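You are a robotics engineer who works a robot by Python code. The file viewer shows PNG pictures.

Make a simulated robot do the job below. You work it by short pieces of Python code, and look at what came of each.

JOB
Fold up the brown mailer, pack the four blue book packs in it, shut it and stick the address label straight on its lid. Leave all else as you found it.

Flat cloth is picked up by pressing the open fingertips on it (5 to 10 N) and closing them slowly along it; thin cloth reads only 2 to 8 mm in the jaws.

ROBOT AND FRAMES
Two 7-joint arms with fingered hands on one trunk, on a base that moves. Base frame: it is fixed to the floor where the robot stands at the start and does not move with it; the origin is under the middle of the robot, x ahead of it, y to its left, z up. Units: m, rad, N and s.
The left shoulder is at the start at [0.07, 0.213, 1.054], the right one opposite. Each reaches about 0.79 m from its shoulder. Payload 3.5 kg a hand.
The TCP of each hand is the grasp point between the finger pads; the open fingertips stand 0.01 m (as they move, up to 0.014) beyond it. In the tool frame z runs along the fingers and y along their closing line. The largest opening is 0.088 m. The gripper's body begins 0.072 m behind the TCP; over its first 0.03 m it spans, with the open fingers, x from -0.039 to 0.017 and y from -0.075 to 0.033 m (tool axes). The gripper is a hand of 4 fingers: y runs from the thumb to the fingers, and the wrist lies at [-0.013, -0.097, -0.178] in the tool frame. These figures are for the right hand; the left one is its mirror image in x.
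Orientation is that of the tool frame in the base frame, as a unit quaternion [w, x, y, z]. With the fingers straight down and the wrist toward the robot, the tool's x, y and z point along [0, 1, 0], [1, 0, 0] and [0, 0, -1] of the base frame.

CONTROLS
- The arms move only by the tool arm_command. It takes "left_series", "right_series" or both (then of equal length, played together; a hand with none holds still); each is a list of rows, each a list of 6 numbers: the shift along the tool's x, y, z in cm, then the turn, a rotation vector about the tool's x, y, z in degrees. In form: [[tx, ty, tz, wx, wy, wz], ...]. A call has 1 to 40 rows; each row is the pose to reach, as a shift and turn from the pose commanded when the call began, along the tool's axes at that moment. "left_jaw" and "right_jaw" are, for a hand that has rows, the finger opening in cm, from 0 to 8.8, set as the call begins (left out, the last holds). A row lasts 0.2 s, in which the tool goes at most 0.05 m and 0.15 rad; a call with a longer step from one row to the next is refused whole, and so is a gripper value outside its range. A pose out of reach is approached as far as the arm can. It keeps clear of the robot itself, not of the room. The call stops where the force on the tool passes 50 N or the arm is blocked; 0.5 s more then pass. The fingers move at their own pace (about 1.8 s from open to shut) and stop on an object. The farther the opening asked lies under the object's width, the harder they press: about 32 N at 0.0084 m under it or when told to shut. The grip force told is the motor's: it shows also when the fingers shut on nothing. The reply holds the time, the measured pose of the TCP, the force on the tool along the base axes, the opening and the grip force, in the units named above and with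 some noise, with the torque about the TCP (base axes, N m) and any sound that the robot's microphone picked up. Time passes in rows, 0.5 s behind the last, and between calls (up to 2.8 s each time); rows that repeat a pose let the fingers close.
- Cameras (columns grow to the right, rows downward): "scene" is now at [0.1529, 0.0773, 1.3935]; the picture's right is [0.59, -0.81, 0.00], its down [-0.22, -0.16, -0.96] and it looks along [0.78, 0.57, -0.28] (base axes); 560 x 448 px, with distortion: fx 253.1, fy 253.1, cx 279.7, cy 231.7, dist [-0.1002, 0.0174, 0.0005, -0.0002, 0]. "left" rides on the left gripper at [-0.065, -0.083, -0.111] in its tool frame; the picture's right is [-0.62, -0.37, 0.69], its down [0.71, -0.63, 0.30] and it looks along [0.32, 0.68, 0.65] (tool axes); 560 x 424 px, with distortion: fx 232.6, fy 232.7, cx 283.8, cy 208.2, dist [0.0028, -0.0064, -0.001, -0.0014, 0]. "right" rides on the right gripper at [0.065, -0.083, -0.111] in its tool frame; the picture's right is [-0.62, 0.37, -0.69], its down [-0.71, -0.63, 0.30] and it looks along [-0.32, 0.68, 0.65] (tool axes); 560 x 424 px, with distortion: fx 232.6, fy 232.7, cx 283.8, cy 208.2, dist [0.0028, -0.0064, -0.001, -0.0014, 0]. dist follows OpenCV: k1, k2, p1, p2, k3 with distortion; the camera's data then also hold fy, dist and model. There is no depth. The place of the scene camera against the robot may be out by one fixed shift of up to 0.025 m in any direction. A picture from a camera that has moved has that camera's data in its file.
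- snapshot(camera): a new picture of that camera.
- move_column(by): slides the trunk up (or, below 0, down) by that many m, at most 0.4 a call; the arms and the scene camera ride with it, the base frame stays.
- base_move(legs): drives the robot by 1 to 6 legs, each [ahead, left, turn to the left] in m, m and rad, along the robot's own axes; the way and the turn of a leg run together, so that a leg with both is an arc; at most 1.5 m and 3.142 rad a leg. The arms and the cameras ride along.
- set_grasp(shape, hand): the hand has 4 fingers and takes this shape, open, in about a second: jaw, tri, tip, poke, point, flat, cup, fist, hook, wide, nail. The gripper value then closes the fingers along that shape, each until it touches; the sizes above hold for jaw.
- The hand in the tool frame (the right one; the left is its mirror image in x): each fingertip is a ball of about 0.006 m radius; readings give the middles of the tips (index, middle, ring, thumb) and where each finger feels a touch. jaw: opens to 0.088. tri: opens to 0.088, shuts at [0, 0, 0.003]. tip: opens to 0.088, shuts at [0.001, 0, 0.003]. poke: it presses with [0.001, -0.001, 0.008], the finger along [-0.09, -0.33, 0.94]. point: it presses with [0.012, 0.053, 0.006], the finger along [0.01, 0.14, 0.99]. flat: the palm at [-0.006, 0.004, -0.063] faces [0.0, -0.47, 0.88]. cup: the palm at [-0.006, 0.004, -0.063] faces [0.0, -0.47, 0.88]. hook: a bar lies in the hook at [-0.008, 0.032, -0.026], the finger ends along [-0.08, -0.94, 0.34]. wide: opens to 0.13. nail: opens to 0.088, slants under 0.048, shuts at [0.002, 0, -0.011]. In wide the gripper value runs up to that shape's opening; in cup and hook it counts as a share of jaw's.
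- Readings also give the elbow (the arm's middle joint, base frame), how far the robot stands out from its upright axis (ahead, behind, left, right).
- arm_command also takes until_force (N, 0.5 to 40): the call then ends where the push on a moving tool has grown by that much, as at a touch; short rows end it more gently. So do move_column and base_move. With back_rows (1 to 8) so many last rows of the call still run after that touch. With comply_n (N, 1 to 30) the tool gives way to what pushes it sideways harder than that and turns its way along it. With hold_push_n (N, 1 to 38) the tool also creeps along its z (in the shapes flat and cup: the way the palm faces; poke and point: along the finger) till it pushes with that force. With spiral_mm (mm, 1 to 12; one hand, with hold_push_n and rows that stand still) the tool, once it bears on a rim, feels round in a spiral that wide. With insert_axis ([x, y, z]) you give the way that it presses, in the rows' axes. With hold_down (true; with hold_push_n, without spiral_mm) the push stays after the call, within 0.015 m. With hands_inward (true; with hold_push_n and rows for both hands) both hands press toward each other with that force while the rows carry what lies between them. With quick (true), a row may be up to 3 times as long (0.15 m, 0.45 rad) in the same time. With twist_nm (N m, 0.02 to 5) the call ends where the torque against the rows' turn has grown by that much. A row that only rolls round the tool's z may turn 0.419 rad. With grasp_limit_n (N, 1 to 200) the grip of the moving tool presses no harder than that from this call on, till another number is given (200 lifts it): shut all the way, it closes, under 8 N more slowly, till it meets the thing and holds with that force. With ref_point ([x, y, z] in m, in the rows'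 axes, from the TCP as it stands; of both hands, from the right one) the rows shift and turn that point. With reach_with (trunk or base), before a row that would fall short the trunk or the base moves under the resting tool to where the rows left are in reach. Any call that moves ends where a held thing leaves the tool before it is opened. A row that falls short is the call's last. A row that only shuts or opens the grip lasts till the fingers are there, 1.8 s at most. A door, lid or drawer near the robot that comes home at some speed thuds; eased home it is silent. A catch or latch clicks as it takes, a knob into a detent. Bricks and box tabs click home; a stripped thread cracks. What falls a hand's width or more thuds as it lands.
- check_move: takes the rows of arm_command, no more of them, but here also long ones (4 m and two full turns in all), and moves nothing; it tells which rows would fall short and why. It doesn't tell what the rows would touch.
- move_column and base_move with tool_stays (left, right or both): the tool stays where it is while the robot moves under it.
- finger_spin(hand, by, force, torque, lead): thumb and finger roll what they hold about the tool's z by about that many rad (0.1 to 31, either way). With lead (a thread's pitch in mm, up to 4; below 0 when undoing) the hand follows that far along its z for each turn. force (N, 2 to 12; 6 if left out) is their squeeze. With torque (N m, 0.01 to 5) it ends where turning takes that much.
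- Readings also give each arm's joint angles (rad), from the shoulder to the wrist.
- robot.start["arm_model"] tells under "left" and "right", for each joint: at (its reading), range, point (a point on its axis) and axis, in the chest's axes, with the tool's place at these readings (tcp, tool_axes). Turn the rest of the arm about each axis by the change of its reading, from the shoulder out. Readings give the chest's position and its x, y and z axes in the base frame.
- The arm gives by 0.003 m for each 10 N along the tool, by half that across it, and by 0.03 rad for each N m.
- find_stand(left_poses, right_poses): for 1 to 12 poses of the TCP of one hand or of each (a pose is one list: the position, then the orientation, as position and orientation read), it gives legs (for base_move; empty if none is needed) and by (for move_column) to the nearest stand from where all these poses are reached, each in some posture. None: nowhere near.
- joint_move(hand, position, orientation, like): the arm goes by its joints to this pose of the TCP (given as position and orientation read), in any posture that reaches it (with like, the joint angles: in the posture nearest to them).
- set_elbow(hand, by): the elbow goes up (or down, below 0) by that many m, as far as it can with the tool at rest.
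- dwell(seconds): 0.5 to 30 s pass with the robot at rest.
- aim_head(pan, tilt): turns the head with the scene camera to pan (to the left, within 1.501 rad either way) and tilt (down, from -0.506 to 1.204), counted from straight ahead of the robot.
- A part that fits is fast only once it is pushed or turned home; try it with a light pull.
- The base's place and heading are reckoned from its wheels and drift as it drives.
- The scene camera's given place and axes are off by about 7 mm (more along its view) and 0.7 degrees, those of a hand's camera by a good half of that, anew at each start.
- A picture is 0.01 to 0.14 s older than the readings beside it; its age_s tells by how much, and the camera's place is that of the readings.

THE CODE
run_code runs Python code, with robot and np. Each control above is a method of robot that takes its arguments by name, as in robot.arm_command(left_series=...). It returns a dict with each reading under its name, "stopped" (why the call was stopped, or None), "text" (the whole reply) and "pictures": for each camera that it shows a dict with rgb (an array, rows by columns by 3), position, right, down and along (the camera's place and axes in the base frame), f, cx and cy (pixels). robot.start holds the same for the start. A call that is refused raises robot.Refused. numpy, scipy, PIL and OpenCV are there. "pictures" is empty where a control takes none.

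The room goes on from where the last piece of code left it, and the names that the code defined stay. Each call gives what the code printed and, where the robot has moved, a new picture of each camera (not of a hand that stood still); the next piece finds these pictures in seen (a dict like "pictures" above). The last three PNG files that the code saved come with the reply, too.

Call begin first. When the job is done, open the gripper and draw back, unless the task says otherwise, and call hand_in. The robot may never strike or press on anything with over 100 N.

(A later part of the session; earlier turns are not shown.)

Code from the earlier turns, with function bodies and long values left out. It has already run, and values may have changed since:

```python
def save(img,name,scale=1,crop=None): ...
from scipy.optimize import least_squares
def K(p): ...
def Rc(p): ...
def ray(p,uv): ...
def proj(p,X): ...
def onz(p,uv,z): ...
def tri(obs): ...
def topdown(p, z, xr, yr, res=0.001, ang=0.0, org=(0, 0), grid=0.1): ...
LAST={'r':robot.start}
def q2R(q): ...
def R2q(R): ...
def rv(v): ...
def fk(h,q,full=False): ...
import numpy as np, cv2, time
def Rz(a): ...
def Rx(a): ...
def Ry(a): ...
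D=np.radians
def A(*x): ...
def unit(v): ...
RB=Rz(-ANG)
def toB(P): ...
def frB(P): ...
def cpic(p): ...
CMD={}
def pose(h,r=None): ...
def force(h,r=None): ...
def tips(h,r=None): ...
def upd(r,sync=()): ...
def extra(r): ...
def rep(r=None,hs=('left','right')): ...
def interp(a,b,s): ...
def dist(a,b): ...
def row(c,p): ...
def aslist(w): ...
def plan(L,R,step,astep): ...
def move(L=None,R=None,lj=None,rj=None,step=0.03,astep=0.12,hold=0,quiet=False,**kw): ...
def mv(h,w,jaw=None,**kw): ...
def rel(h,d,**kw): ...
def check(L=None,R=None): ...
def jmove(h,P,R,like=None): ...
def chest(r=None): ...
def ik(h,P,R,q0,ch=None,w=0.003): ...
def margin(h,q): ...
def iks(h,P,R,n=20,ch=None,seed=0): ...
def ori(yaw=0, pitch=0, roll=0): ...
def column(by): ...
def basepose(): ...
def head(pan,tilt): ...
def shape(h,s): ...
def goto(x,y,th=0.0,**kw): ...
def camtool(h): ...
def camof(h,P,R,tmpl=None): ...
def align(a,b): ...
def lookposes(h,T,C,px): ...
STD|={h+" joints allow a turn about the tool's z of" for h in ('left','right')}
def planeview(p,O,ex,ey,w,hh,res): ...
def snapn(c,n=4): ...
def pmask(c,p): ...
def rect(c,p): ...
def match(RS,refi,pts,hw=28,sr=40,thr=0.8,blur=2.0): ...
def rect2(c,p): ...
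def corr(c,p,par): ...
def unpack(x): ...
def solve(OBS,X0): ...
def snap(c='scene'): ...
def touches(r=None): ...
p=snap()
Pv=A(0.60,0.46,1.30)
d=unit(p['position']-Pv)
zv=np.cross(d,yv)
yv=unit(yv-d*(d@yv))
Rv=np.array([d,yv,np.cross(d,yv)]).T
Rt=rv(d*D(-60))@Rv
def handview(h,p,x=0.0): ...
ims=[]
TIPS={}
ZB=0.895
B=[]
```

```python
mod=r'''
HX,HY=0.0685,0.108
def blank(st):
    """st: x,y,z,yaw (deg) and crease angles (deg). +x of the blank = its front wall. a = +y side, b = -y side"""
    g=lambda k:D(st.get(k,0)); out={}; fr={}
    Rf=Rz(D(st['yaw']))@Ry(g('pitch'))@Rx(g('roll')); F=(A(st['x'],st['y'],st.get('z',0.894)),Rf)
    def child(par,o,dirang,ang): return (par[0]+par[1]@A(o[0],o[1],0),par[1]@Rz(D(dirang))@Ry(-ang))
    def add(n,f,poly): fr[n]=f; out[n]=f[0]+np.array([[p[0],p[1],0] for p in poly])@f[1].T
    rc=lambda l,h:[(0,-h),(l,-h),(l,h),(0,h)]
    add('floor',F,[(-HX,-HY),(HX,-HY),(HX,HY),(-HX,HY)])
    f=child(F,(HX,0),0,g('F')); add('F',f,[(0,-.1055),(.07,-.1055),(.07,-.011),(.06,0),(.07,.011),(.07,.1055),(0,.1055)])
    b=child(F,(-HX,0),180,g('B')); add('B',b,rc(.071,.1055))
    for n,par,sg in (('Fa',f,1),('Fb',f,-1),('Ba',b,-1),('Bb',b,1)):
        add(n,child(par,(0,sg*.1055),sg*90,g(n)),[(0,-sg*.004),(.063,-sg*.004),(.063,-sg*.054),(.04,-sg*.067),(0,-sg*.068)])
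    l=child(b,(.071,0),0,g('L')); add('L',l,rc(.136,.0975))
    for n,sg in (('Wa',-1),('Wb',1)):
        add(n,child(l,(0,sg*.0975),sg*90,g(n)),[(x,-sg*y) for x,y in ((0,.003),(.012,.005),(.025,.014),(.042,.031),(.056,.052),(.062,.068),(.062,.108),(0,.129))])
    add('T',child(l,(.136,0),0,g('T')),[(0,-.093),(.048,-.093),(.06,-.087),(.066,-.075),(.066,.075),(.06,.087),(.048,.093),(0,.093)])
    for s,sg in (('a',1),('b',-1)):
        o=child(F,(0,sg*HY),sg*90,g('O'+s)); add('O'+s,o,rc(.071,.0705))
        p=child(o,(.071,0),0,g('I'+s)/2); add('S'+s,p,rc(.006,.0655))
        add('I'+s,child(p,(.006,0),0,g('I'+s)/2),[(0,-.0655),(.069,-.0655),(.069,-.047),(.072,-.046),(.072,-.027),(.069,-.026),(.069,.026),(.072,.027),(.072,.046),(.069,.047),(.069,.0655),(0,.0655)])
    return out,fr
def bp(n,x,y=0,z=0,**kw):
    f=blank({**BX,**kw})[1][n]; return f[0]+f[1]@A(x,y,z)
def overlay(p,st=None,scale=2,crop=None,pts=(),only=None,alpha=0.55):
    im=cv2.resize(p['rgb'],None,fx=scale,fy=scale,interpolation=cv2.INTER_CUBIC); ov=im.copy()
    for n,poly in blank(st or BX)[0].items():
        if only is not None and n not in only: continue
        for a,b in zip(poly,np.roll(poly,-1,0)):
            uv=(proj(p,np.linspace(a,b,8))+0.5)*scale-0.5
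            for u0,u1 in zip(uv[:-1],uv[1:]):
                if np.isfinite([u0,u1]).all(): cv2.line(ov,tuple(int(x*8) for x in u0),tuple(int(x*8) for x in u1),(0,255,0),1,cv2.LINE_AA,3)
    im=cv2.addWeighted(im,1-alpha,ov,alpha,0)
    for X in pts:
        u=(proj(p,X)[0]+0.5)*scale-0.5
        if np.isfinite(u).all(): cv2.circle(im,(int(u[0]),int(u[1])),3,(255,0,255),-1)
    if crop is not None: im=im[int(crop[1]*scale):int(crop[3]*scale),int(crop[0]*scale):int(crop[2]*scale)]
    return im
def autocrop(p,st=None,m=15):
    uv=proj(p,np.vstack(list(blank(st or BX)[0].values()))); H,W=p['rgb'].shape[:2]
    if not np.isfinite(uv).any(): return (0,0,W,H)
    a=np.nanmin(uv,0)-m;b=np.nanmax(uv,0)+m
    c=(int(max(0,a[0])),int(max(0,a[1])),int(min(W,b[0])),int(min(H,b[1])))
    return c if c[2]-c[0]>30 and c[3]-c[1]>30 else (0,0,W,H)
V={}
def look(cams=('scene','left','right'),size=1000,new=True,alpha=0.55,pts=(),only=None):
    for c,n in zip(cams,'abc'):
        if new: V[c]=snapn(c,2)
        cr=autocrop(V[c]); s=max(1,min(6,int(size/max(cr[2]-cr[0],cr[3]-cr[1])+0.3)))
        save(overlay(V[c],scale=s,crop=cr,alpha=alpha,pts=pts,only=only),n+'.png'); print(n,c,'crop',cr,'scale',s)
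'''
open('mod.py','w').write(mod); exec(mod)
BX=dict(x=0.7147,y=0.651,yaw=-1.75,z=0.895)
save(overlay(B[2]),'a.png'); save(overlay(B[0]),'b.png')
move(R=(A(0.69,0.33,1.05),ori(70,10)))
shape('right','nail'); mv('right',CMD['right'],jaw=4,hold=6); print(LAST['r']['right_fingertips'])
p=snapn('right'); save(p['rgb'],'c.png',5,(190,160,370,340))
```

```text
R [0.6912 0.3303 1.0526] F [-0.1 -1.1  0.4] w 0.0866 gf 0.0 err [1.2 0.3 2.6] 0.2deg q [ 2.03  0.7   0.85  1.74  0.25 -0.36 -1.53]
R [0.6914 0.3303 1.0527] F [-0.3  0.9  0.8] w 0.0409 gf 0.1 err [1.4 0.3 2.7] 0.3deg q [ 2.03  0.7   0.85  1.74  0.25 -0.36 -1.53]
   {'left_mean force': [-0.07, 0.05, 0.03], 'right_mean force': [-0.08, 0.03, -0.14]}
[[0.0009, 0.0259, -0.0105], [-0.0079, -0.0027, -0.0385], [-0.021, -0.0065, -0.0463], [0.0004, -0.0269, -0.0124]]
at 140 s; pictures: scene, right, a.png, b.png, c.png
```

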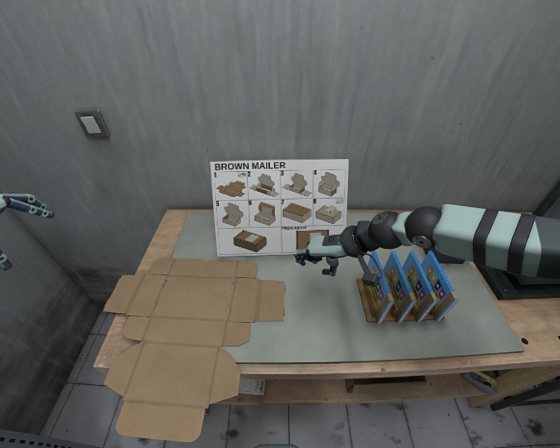

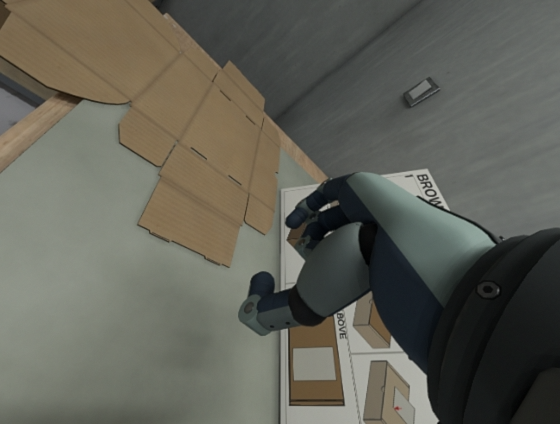

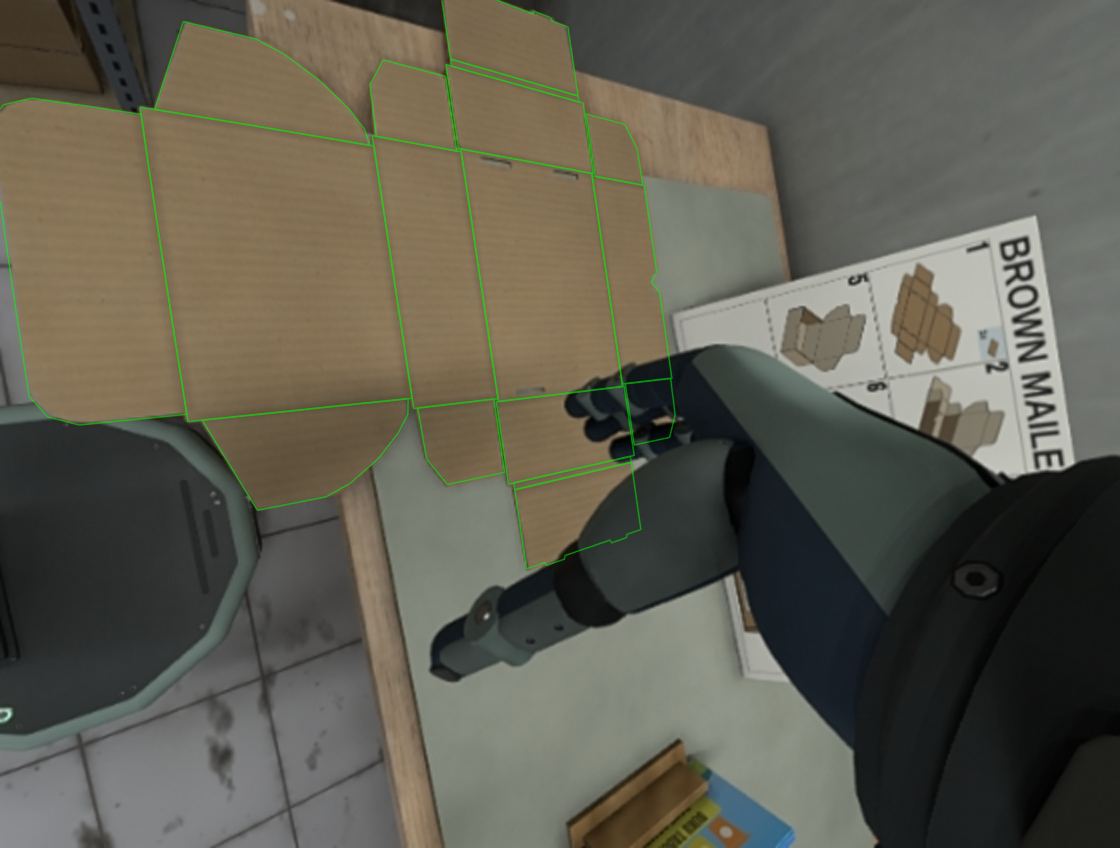

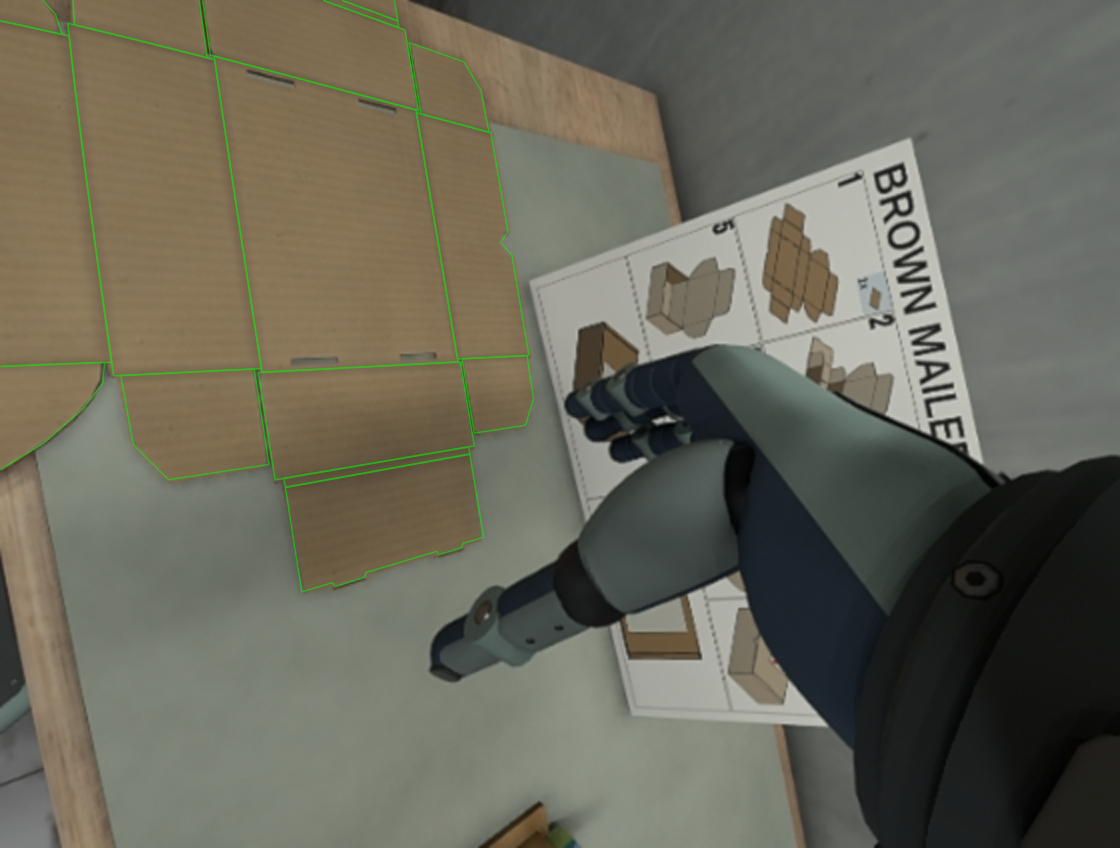

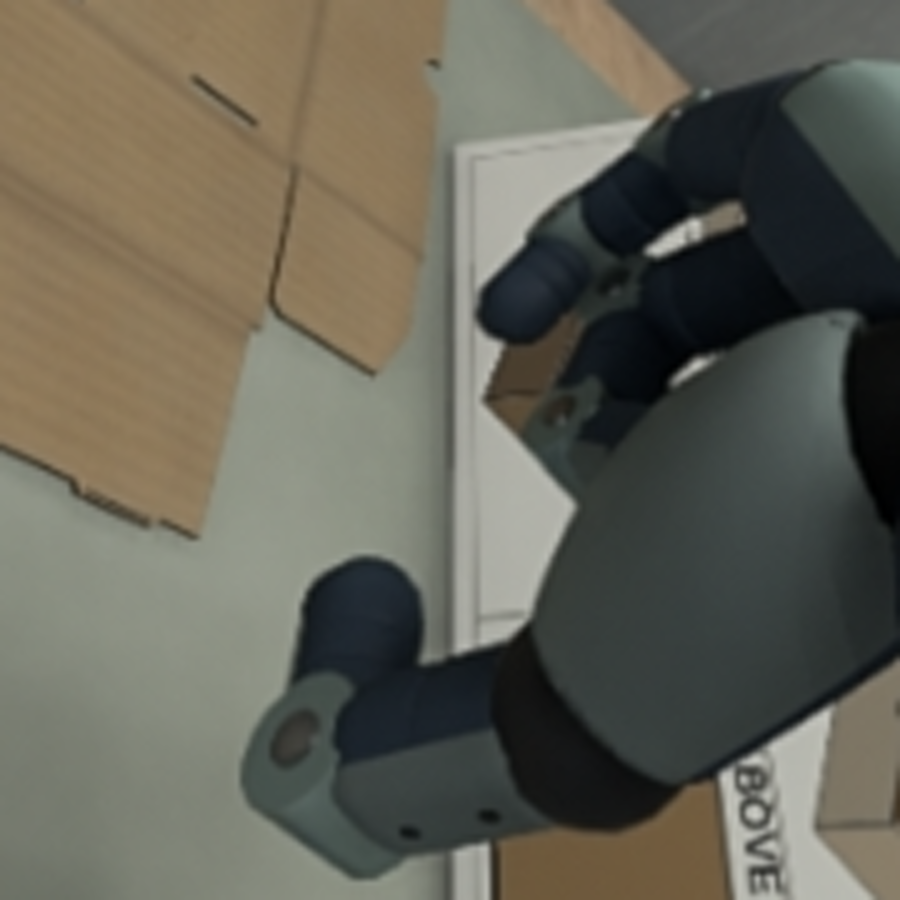

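```python
def at(X,R,t): return (np.array(X,float)-R@np.array(t,float),R)
def tipt(h,i): return np.array(LAST['r'][h+'_fingertips'][i])
def mf(h,s=1.0):
    r=upd(robot.dwell(seconds=s)); return RB@np.array(r[h+'_mean force'])
def extra(r): return {k:v for k,v in r.items() if k not in STD and not k.startswith('stopped') and not k.endswith('mean force')}
def press(h,X,R,n=5,jaw=None,above=0.02,via=None):
    # set the lowest fingertip over X (surface point) and leave a push of n N
    w=[] if via is None else list(via)
    mv(h,w+[(X+A(0,0,0.06),R)],jaw=jaw,hold=2,quiet=True)
    low=(np.array(LAST['r'][h+'_fingertips'])@R.T)[:,2].min()
    mv(h,(X+A(0,0,0.006-low+0.006),R),hold=1,quiet=True,step=0.02)
    rel(h,A(0,0,-0.015),step=0.002,until_force=2,quiet=True)
    return mv(h,CMD[h],hold=6,hold_push_n=n,hold_down=True)
Rr=ori(88.25,8)
E=bp('Ib',0.069,-0.016); print(E)
TH=A(0.0004,-0.0269,-0.0124)
move(R=at(E+A(0,-0.02,0.05),Rr,TH))
r=press('left',bp('Ob',0.04,0.03),ori(-70,5),n=6,jaw=1.5,via=[(A(0.72,0.62,1.08),ori(-50,10))]); print(r['text'][-500:])
move(R=at(E+A(0,-0.02,0.012),Rr,TH),hold=1)
rel('right',A(0,0,-0.016),step=0.0015,until_force=2); print(tips('right'))
look(('scene','right','left'))
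```

```text
[0.691  0.3976 0.895 ]
R [0.6941 0.4052 0.9377] F [-0.9  0.4  0.4] w 0.0409 gf 0.0 err [ 1.9 -0.7  1.2] 0.3deg q [ 1.71  0.35  0.81  1.36  0.08 -0.52 -1.72]
STOPPED: stopped in row 5 (left hand): the force on the tool changed by as much as was asked; the commanded pose now lies on the row's line, as far along as the tool got
L [0.743  0.4993 0.906 ] F [ 0.1 -0.4 -0.1] w 0.0152 gf 0.1 err [0. 0. 0.] 0.0deg q [ 1.6   0.45  0.92  1.25  0.21 -0.4  -1.7 ]
L [0.7431 0.4993 0.906 ] F [-0.3  0.   5.7] w 0.015 gf 0.1 err [0. 0. 0.] 0.0deg q [ 1.6   0.45  0.92  1.25  0.21 -0.4  -1.7 ]
   {'left_still pressing with': 6, 'left_touch': [None, None, None, [-0.0028, -0.0171, 0.0093]]}
63], [0.0004, -0.0269, -0.0124]]
right_joint angles: [1.714, 0.349, 0.81, 1.367, 0.077, -0.518, -1.724]
right_elbow: [0.419, 0.3368, 1.2742]
left joints allow a turn about the tool's z of: [0.873, -2.443]
trunk travel left (down, up): [-0.819, 0.021]
robot x, y, heading: [-0.0309, 0.4509, 0.442]
stands out: [0.622, 0.265, 0.399, 0.371]
chest position: [-0.0236, 0.4513, 1.2559]
chest axes: [[0.9044, 0.4266, -0.0034], [-0.4266, 0.9044, -0.0002], [0.003, 0.0016, 1.0]]
head pan, tilt: [0.002, 0.752]
R [0.6966 0.406  0.8981] F [ 0.3  0.1 -0.7] w 0.0409 gf 0.0 err [ 4.4  0.1 -0.4] 0.4deg q [ 1.62  0.31  0.79  1.28  0.03 -0.52 -1.75]
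   {'left_still pressing with': 6, 'left_touch': [None, None, None, [-0.0032, -0.0177, 0.0101]]}
STOPPED: stopped in row 8 (right hand): the force on the tool changed by as much as was asked; the commanded pose now lies on the row's line, as far along as the tool got
R [0.6938 0.4076 0.8908] F [ 0.  -0.2  0. ] w 0.0409 gf 0.1 err [0. 0. 0.] 0.0deg q [ 1.6   0.3   0.78  1.26  0.02 -0.52 -1.76]
   {'left_still pressing with': 6, 'left_touch': [None, None, None, [-0.0033, -0.0168, 0.0109]]}
[[0.6936 0.4318 0.9048]
 [0.7012 0.3992 0.9286]
 [0.7141 0.394  0.9359]
 [0.6914 0.3791 0.8985]]
a scene crop (87, 243, 299, 448) scale 5
b right crop (65, 0, 389, 342) scale 3
c left crop (186, 61, 560, 424) scale 2
at 154 s; pictures: scene, right, left, a.png, b.png, c.png
```

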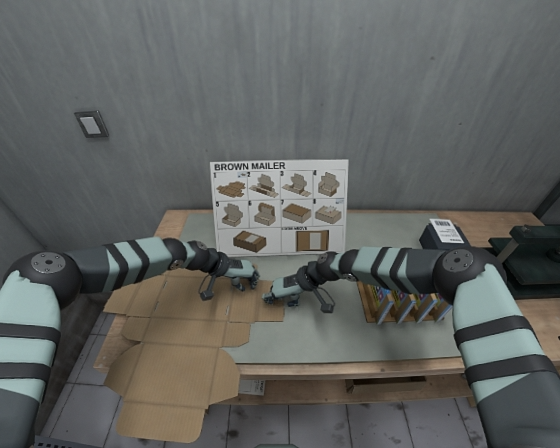

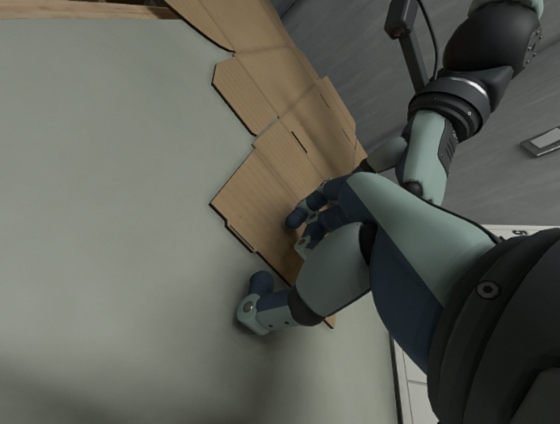

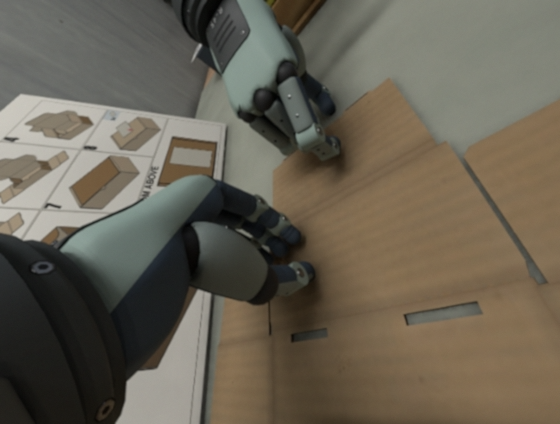

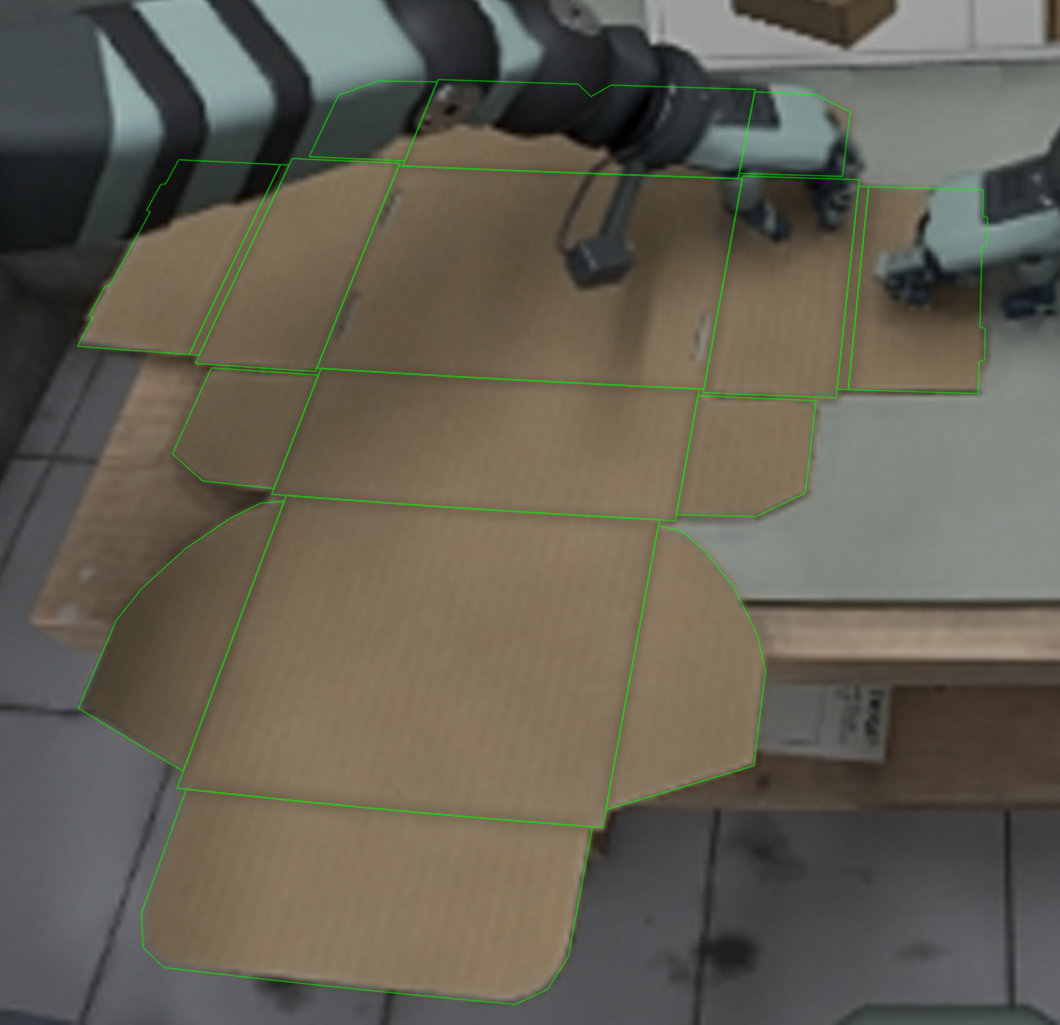

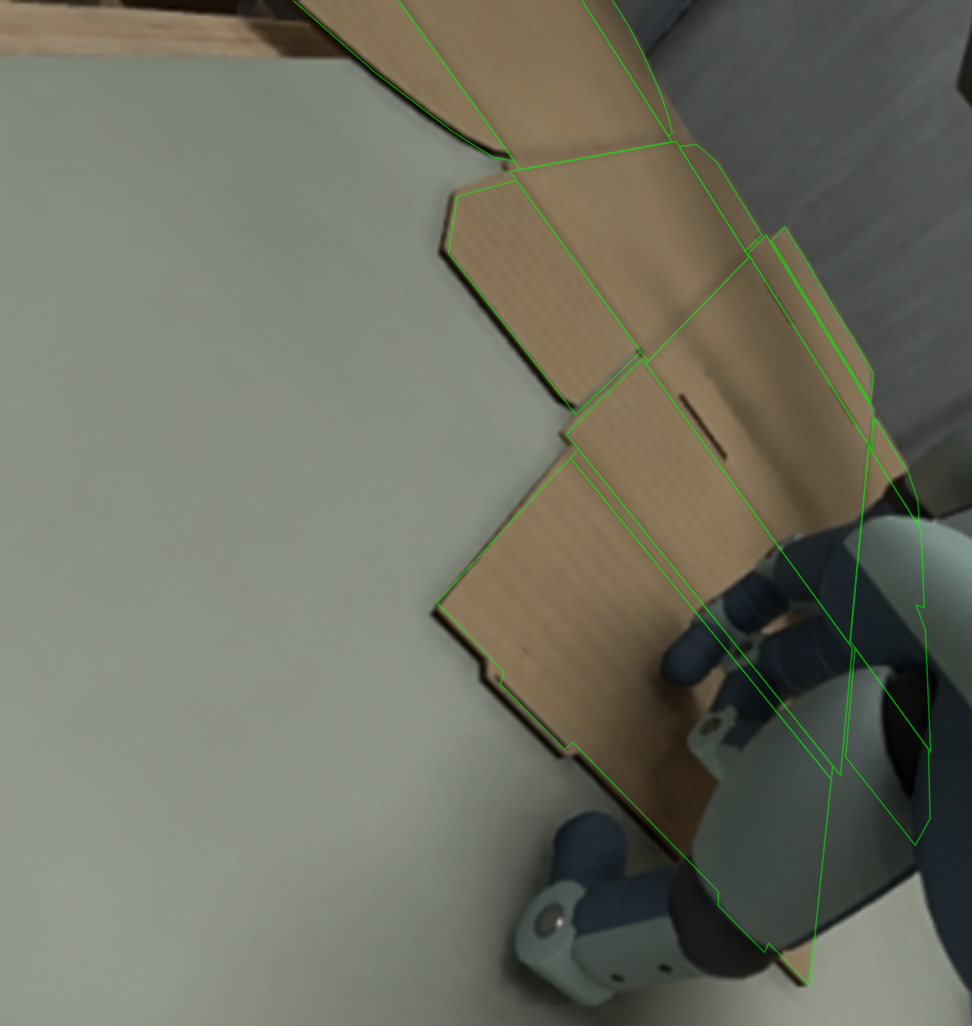

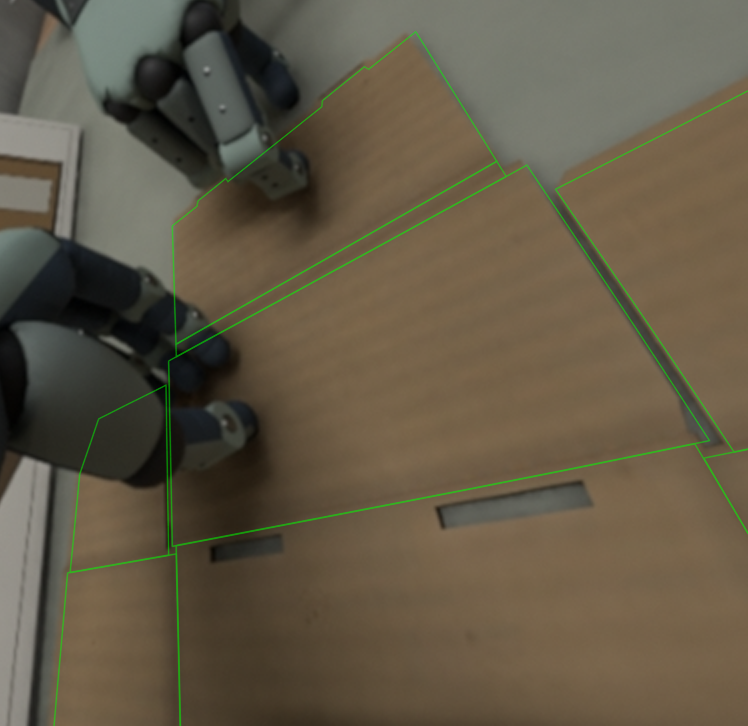

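```python
ims=[]
for i in range(4):
    r=rel('right',A(0,0.008 if i==0 else 0.004,0),step=0.002,hold=2,hold_push_n=2)
    print(tips('right')[3])
    p=snap('left'); ims.append(cv2.resize(p['rgb'][40:190,250:400],None,fx=3,fy=3,interpolation=cv2.INTER_CUBIC))
    if abs(force('right')[1])>5: break
save(np.hstack(ims),'a.png')
p=snap('right'); save(p['rgb'],'b.png',4,(190,160,370,350))
```

```text
R [0.6951 0.4118 0.8909] F [ 0.  -1.9  3.1] w 0.0402 gf 0.1 err [0. 0. 0.] 0.0deg q [ 1.6   0.28  0.79  1.25  0.02 -0.51 -1.75]
   {'left_still pressing with': 6, 'left_touch': [None, None, None, [-0.0033, -0.0159, 0.0101]], 'right_touch': [None, None, None, [0.0008, -0.0291, -0.0047]]}
[0.6922 0.3841 0.8979]
R [0.6945 0.4174 0.8907] F [0.1 0.6 0.2] w 0.0408 gf 0.1 err [0. 0. 0.] 0.0deg q [ 1.59  0.27  0.79  1.24  0.02 -0.51 -1.74]
   {'left_still pressing with': 6, 'left_touch': [None, None, None, [-0.0029, -0.0171, 0.0096]], 'right_touch': [None, None, None, [-0.0029, -0.0287, -0.0042]]}
[0.6935 0.3903 0.8988]
R [0.6939 0.4196 0.8914] F [-1.9 -4.3  3. ] w 0.0405 gf 0.1 err [0. 0. 0.] 0.0deg q [ 1.59  0.26  0.79  1.24  0.03 -0.51 -1.74]
   {'left_still pressing with': 6, 'left_touch': [None, None, None, [-0.0032, -0.0174, 0.01]], 'right_touch': [None, None, None, [0.0002, -0.025, -0.0068]]}
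[0.6906 0.3903 0.8984]
R [0.6938 0.4249 0.8915] F [-0.5 -3.   1.4] w 0.0406 gf 0.1 err [0. 0. 0.] 0.0deg q [ 1.59  0.26  0.79  1.24  0.03 -0.5  -1.73]
   {'left_still pressing with': 6, 'left_touch': [None, None, None, [-0.003, -0.0181, 0.01]], 'right_touch': [None, None, None, [-0.0012, -0.0218, -0.0062]]}
[0.6915 0.3966 0.8999]
at 160 s; pictures: scene, right, a.png, b.png
```

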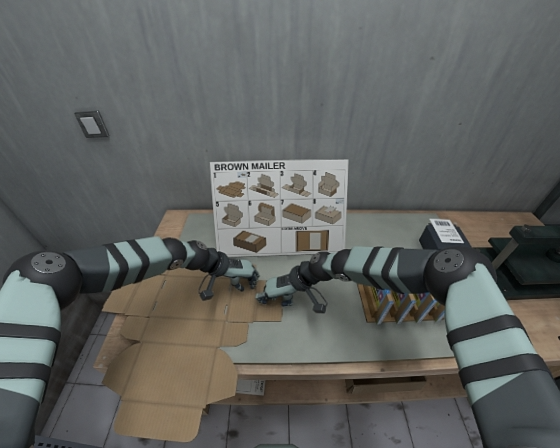

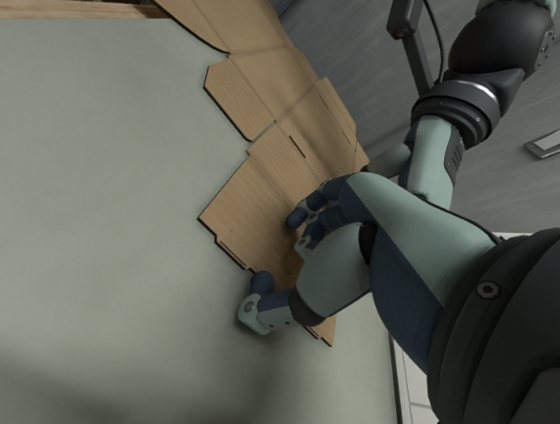

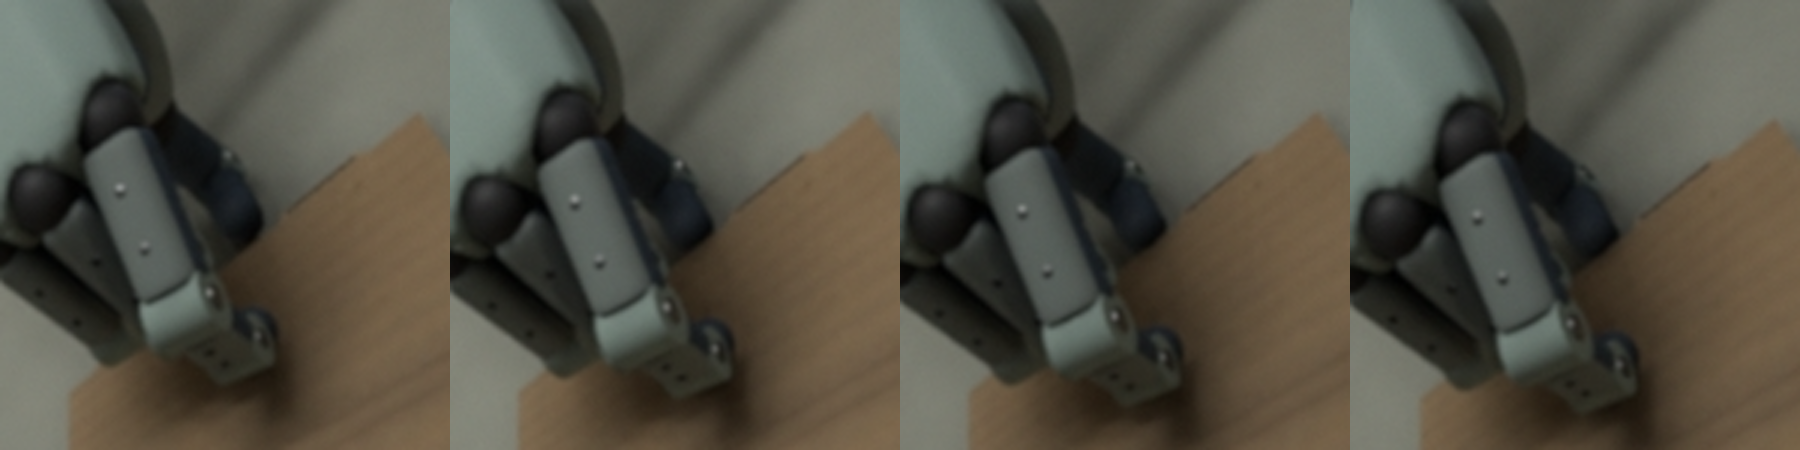

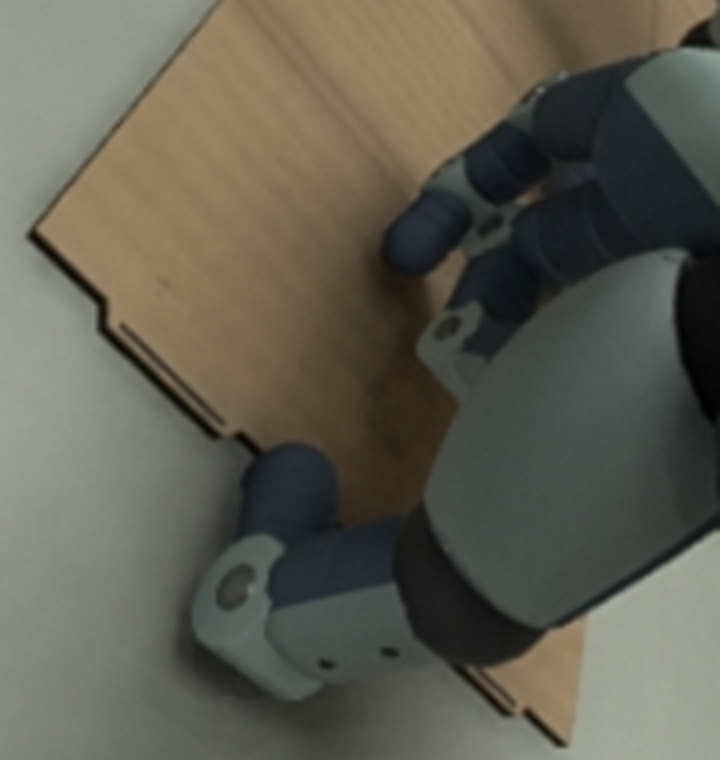

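```python
ims=[]
P,R=CMD['right']; T0=P+R@TH
for i,(dy,dz,pt) in enumerate(((0.001,0.002,9),(0.002,0.005,11),(0.003,0.009,14),(0.005,0.014,18))):
    r=move(R=at(T0+A(0,dy,dz),ori(88.25,pt),TH),step=0.002,hold=3)
    print(tips('right')[3],RB@r['right_mean force'])
    p=snap('left'); ims.append(cv2.resize(p['rgb'][40:190,270:420],None,fx=3,fy=3,interpolation=cv2.INTER_CUBIC))
save(np.hstack(ims),'a.png')
```

```text
R [0.6954 0.4257 0.8924] F [ 0.8 -1.3  0.1] w 0.0404 gf 0.1 err [ 1.8 -0.4 -1.5] 0.3deg q [ 1.59  0.26  0.8   1.23  0.02 -0.5  -1.73]
   {'left_still pressing with': 6, 'left_touch': [None, None, None, [-0.0035, -0.0162, 0.01]], 'right_touch': [None, None, None, [0.0006, -0.0223, -0.0043]]}
[0.6918 0.3975 0.8993] [-0.4274 -2.704   0.03  ]
R [0.6942 0.4258 0.8974] F [ 0.3 -2.4 -0.2] w 0.0415 gf 0.0 err [ 0.5 -1.5 -0.5] 0.2deg q [ 1.58  0.28  0.81  1.24 -0.01 -0.52 -1.74]
   {'left_still pressing with': 6, 'left_touch': [None, None, None, [-0.0026, -0.0179, 0.0102]], 'right_touch': [None, None, None, [0.0026, -0.0224, -0.0053]]}
[0.6896 0.3976 0.905 ] [ 0.5116 -2.1611  0.29  ]
R [0.695  0.4294 0.9021] F [-0.6 -2.6 -0.6] w 0.0415 gf 0.1 err [ 1.3  0.8 -1.3] 0.4deg q [ 1.56  0.3   0.83  1.24 -0.05 -0.54 -1.74]
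   {'left_still pressing with': 6, 'left_touch': [None, None, None, [-0.0032, -0.018, 0.0096]], 'right_touch': [None, None, None, [0.0006, -0.0228, -0.0054]]}
[0.691  0.401  0.9067] [-0.5176 -2.8495  0.19  ]
R [0.6952 0.4311 0.9099] F [-0.9 -3.6  0.4] w 0.0408 gf 0.0 err [ 1.5  0.1 -0.6] 0.1deg q [ 1.54  0.34  0.86  1.24 -0.1  -0.56 -1.74]
   {'left_still pressing with': 6, 'left_touch': [None, None, None, [-0.0026, -0.017, 0.01]], 'right_touch': [None, None, None, [0.0011, -0.0224, -0.0041]]}
[0.6908 0.401  0.9126] [-0.8186 -3.3269 -0.07  ]
at 166 s; pictures: scene, right, a.png
```

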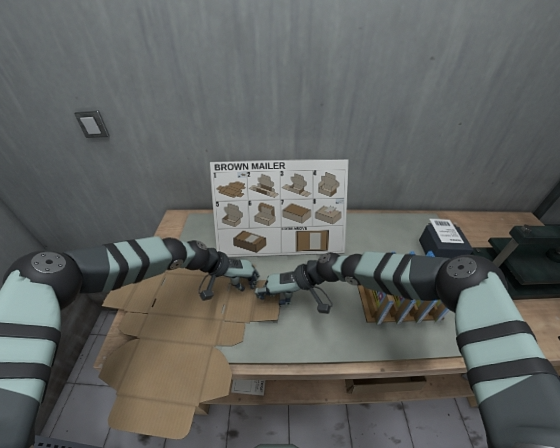

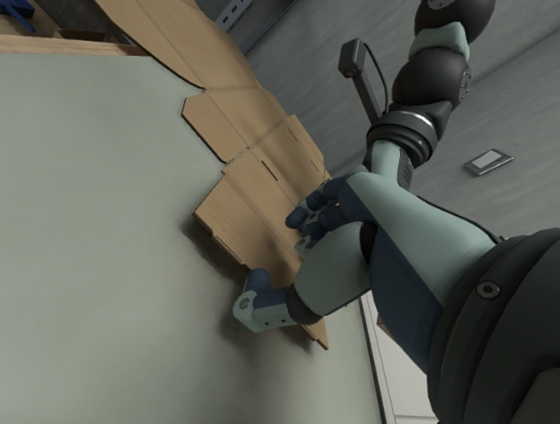

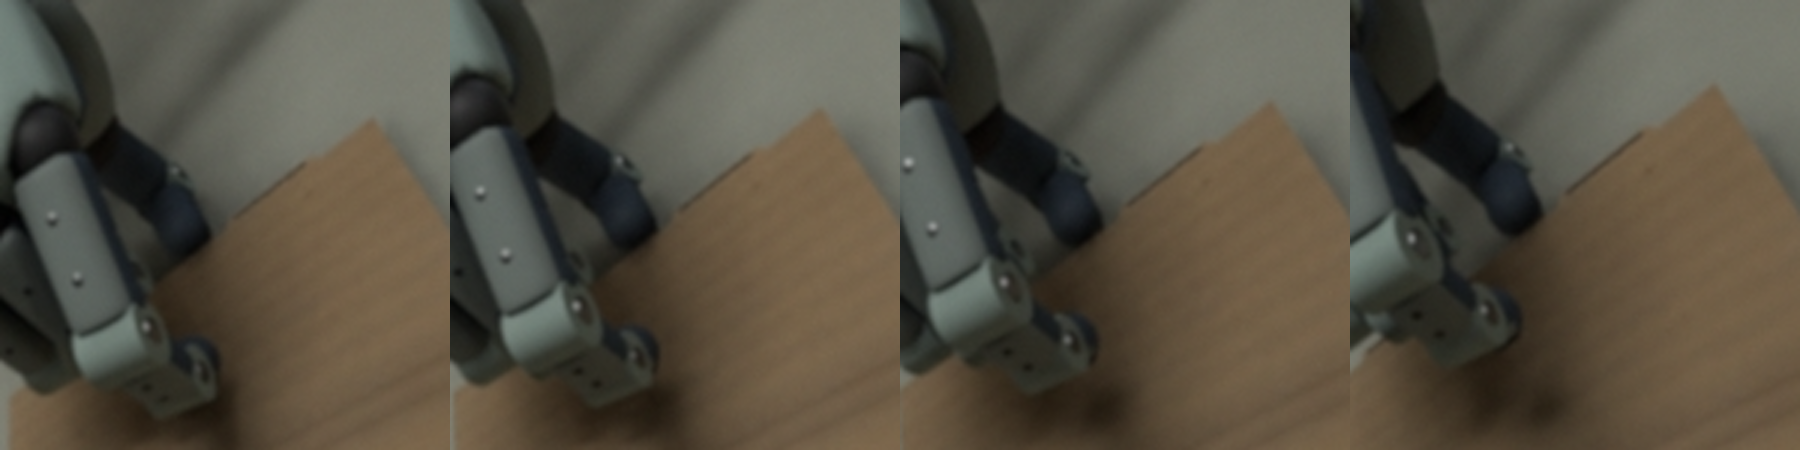

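```python
fitsrc=r'''
from scipy.ndimage import map_coordinates
def inpoly(pts,poly):
    x,y=pts[:,0],pts[:,1]; ins=np.zeros(len(pts),bool)
    for (x0,y0),(x1,y1) in zip(poly,np.roll(poly,-1,0)):
        if y0!=y1: ins^=((y0>y)!=(y1>y))&(x<(x1-x0)*(y-y0)/(y1-y0)+x0)
    return ins
def samples(st):
    po,fr=blank(st); out=[]
    for n,poly in po.items():
        if n[0]=='S': continue
        loc=(poly-fr[n][0])@fr[n][1]
        for a,b in zip(loc,np.roll(loc,-1,0)):
            L=np.linalg.norm(b-a)
            if L<0.008: continue
            if n!='floor' and abs(a[0])<1e-6 and abs(b[0])<1e-6: continue
            k=max(1,int(L/0.006))
            for s in (np.arange(k)+0.5)/k: out.append((n,a+(b-a)*s,(b-a)/L))
    return np.array([o[0] for o in out]),np.array([o[1] for o in out]),np.array([o[2] for o in out])
SN,SL,SD=samples(dict(x=0,y=0,yaw=0)); SI={n:np.where(SN==n)[0] for n in set(SN)}
def spts(st):
    po,fr=blank(st); X=np.zeros_like(SL); T=np.zeros_like(SL)
    for n,i in SI.items(): X[i]=fr[n][0]+SL[i]@fr[n][1].T; T[i]=SD[i]@fr[n][1].T
    return X,T,po,fr
def armsegs(h,r=None):
    r=r or LAST['r']; C,CR=chest(r); pts=C+fk(h,r[h+'_joint angles'],True)[2]@CR.T; P,R=pose(h,r); sx=1 if h=='right' else -1
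    w=lambda *t:P+R@A(t[0]*sx,t[1],t[2])
    sg=[(pts[1],pts[3],0.065),(pts[3],pts[4],0.055),(pts[4],pts[5],0.045),(pts[5],w(-.012,-.055,-.12),0.038),(w(-.012,-.05,-.11),w(-.009,.015,-.07),0.028),(w(-.012,-.07,-.135),w(.065,-.09,-.12),0.02)]
    for i,t in enumerate(tips(h,r)): sg.append((w(0,-.035,-.065) if i==3 else w(0.006-0.014*i,.03,-.06),t,0.014))
    return sg
def visible(p,X,po,fr,segs=()):
    o=p['position']; d=X-o; vis=np.ones(len(X),bool); L=np.linalg.norm(d,axis=1)
    for n,poly in po.items():
        f=fr[n]; nn=f[1][:,2]; t=((f[0]-o)@nn)/(d@nn+1e-12); Y=(o+t[:,None]*d-f[0])@f[1]
        vis&=~((t>0)&((1-t)*L>0.006)&inpoly(Y[:,:2],((poly-f[0])@f[1])[:,:2]))
    u=d/L[:,None]
    for a,b,rad in segs:
        for s in np.linspace(0,1,8):
            c=a+(b-a)*s-o
            if np.linalg.norm(c)<rad+0.02: continue
            t=u@c; vis&=~((t>0)&(t<L+rad)&(np.sqrt(np.maximum(c@c-t*t,0))<rad))
    return vis
def fit(keys,cams=('scene','left','right'),rng=(0.012,0.008,0.005,0.003,0.002,0.002),apply=True,pics=None):
    st=dict(BX); sc=np.array([0.001 if k in 'xyz' else 0.5 for k in keys]); segs=armsegs('left')+armsegs('right') if pics is None else ()
    pics=pics or [V[c] for c in cams]; labs=[cv2.GaussianBlur(cv2.cvtColor(p['rgb'],cv2.COLOR_RGB2LAB).astype(np.float32),(0,0),0.7)*A(1,2.5,2.5) for p in pics]
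    x0=np.array([st.get(k,0) for k in keys],float)/sc; x=x0.copy()
    for rg in rng:
        X,T,po,fr=spts(st); ob=[]
        for p,lab in zip(pics,labs):
            uv=proj(p,X); t=proj(p,X+0.001*T)-uv; H,W=lab.shape[:2]
            ok=visible(p,X,po,fr,segs)&np.isfinite(uv).all(1)&np.isfinite(t).all(1)
            ok&=(np.nan_to_num(uv)>4).all(1)&(np.nan_to_num(uv)<[W-4,H-4]).all(1); i=np.where(ok)[0]
            if len(i)==0: continue
            nr=np.stack([-t[i,1],t[i,0]],1); nr/=np.linalg.norm(nr,axis=1)[:,None]+1e-9; tg=np.stack([nr[:,1],-nr[:,0]],1)
            ppm=p['f']/np.linalg.norm(X[i]-p['position'],axis=1); rp=np.maximum(rg*ppm,1.5); s=np.linspace(-1,1,25)[None]*rp[:,None]; G=0
            for k in (-1.5,0,1.5):
                Q=uv[i,None]+s[...,None]*nr[:,None]+k*tg[:,None]
                smp=lambda Z:np.stack([map_coordinates(lab[...,c],[Z[...,1],Z[...,0]],order=1,mode='nearest') for c in range(3)],-1)
                G=G+smp(Q+0.8*nr[:,None])-smp(Q-0.8*nr[:,None])
            G=np.linalg.norm(G,axis=2)/3; j=np.argmax(np.minimum(G,25+0.2*G)*np.exp(-0.5*np.linspace(-1,1,25)**2),1); ar=np.arange(len(i)); g=G[ar,j]
            w=np.clip((g-4)/10,0,1)*((j>0)&(j<24))
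            ob.append((p,i,uv[i]+s[ar,j][:,None]*nr,nr,w/np.sqrt(np.maximum(ppm/600,0.5))))
        def f(x):
            Xn=spts({**st,**dict(zip(keys,x*sc))})[0]
            return np.r_[np.concatenate([np.nan_to_num(((proj(p,Xn[i])-q)*nr).sum(1))*w for p,i,q,nr,w in ob]),0.02*(x-x0)]
        x=least_squares(f,x,loss='soft_l1',f_scale=0.6,max_nfev=8,diff_step=None).x; st.update(dict(zip(keys,[float(v) for v in x*sc])))
    print('fit',{k:round(st[k],4 if k in 'xyz' else 1) for k in keys})
    if apply: BX.update(st)
    return st
def grab(cams=('scene','left','right')):
    for c in cams: V[c]=snapn(c,2)
def see(keys=(),cams=('scene','left','right'),rng=(0.012,0.008,0.005,0.003,0.002,0.002),show=None,**kw):
    grab(cams)
    if keys: fit(list(keys),cams,rng)
    look(show or cams,new=False,**kw)
def fitpts(keys,obs):
    # obs: (picture, panel, (x,y) in the panel, pixel)
    sc=np.array([0.001 if k in 'xyz' else 0.5 for k in keys]); x0=np.array([BX.get(k,0) for k in keys],float)/sc
    def f(x):
        fr=blank({**BX,**dict(zip(keys,x*sc))})[1]
        return np.r_[np.concatenate([proj(p,fr[n][0]+fr[n][1]@A(l[0],l[1],0))[0]-px for p,n,l,px in obs]),0.003*(x-x0)]
    s=least_squares(f,x0); BX.update(dict(zip(keys,[float(v) for v in s.x*sc]))); print({k:round(BX[k],4) for k in keys},'res',np.round(s.fun[:2*len(obs)],1))
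'''
open('fit.py','w').write(fitsrc); exec(fitsrc)
BX.update(x=0.732,y=0.655,yaw=-8,Ib=10)
t0=time.time(); see(['x','y','yaw','Ib','Ob'],rng=(0.02,0.015,0.012,0.008,0.005,0.003,0.002)); print(time.time()-t0)
```

```text
fit {'x': 0.7213, 'y': 0.6599, 'yaw': -4.3, 'Ib': 8.4, 'Ob': 2.1}
a scene crop (82, 240, 296, 448) scale 4
b left crop (179, 49, 560, 424) scale 2
c right crop (42, 0, 364, 365) scale 3
11.570456504821777
at 166 s; pictures: a.png, b.png, c.png
```

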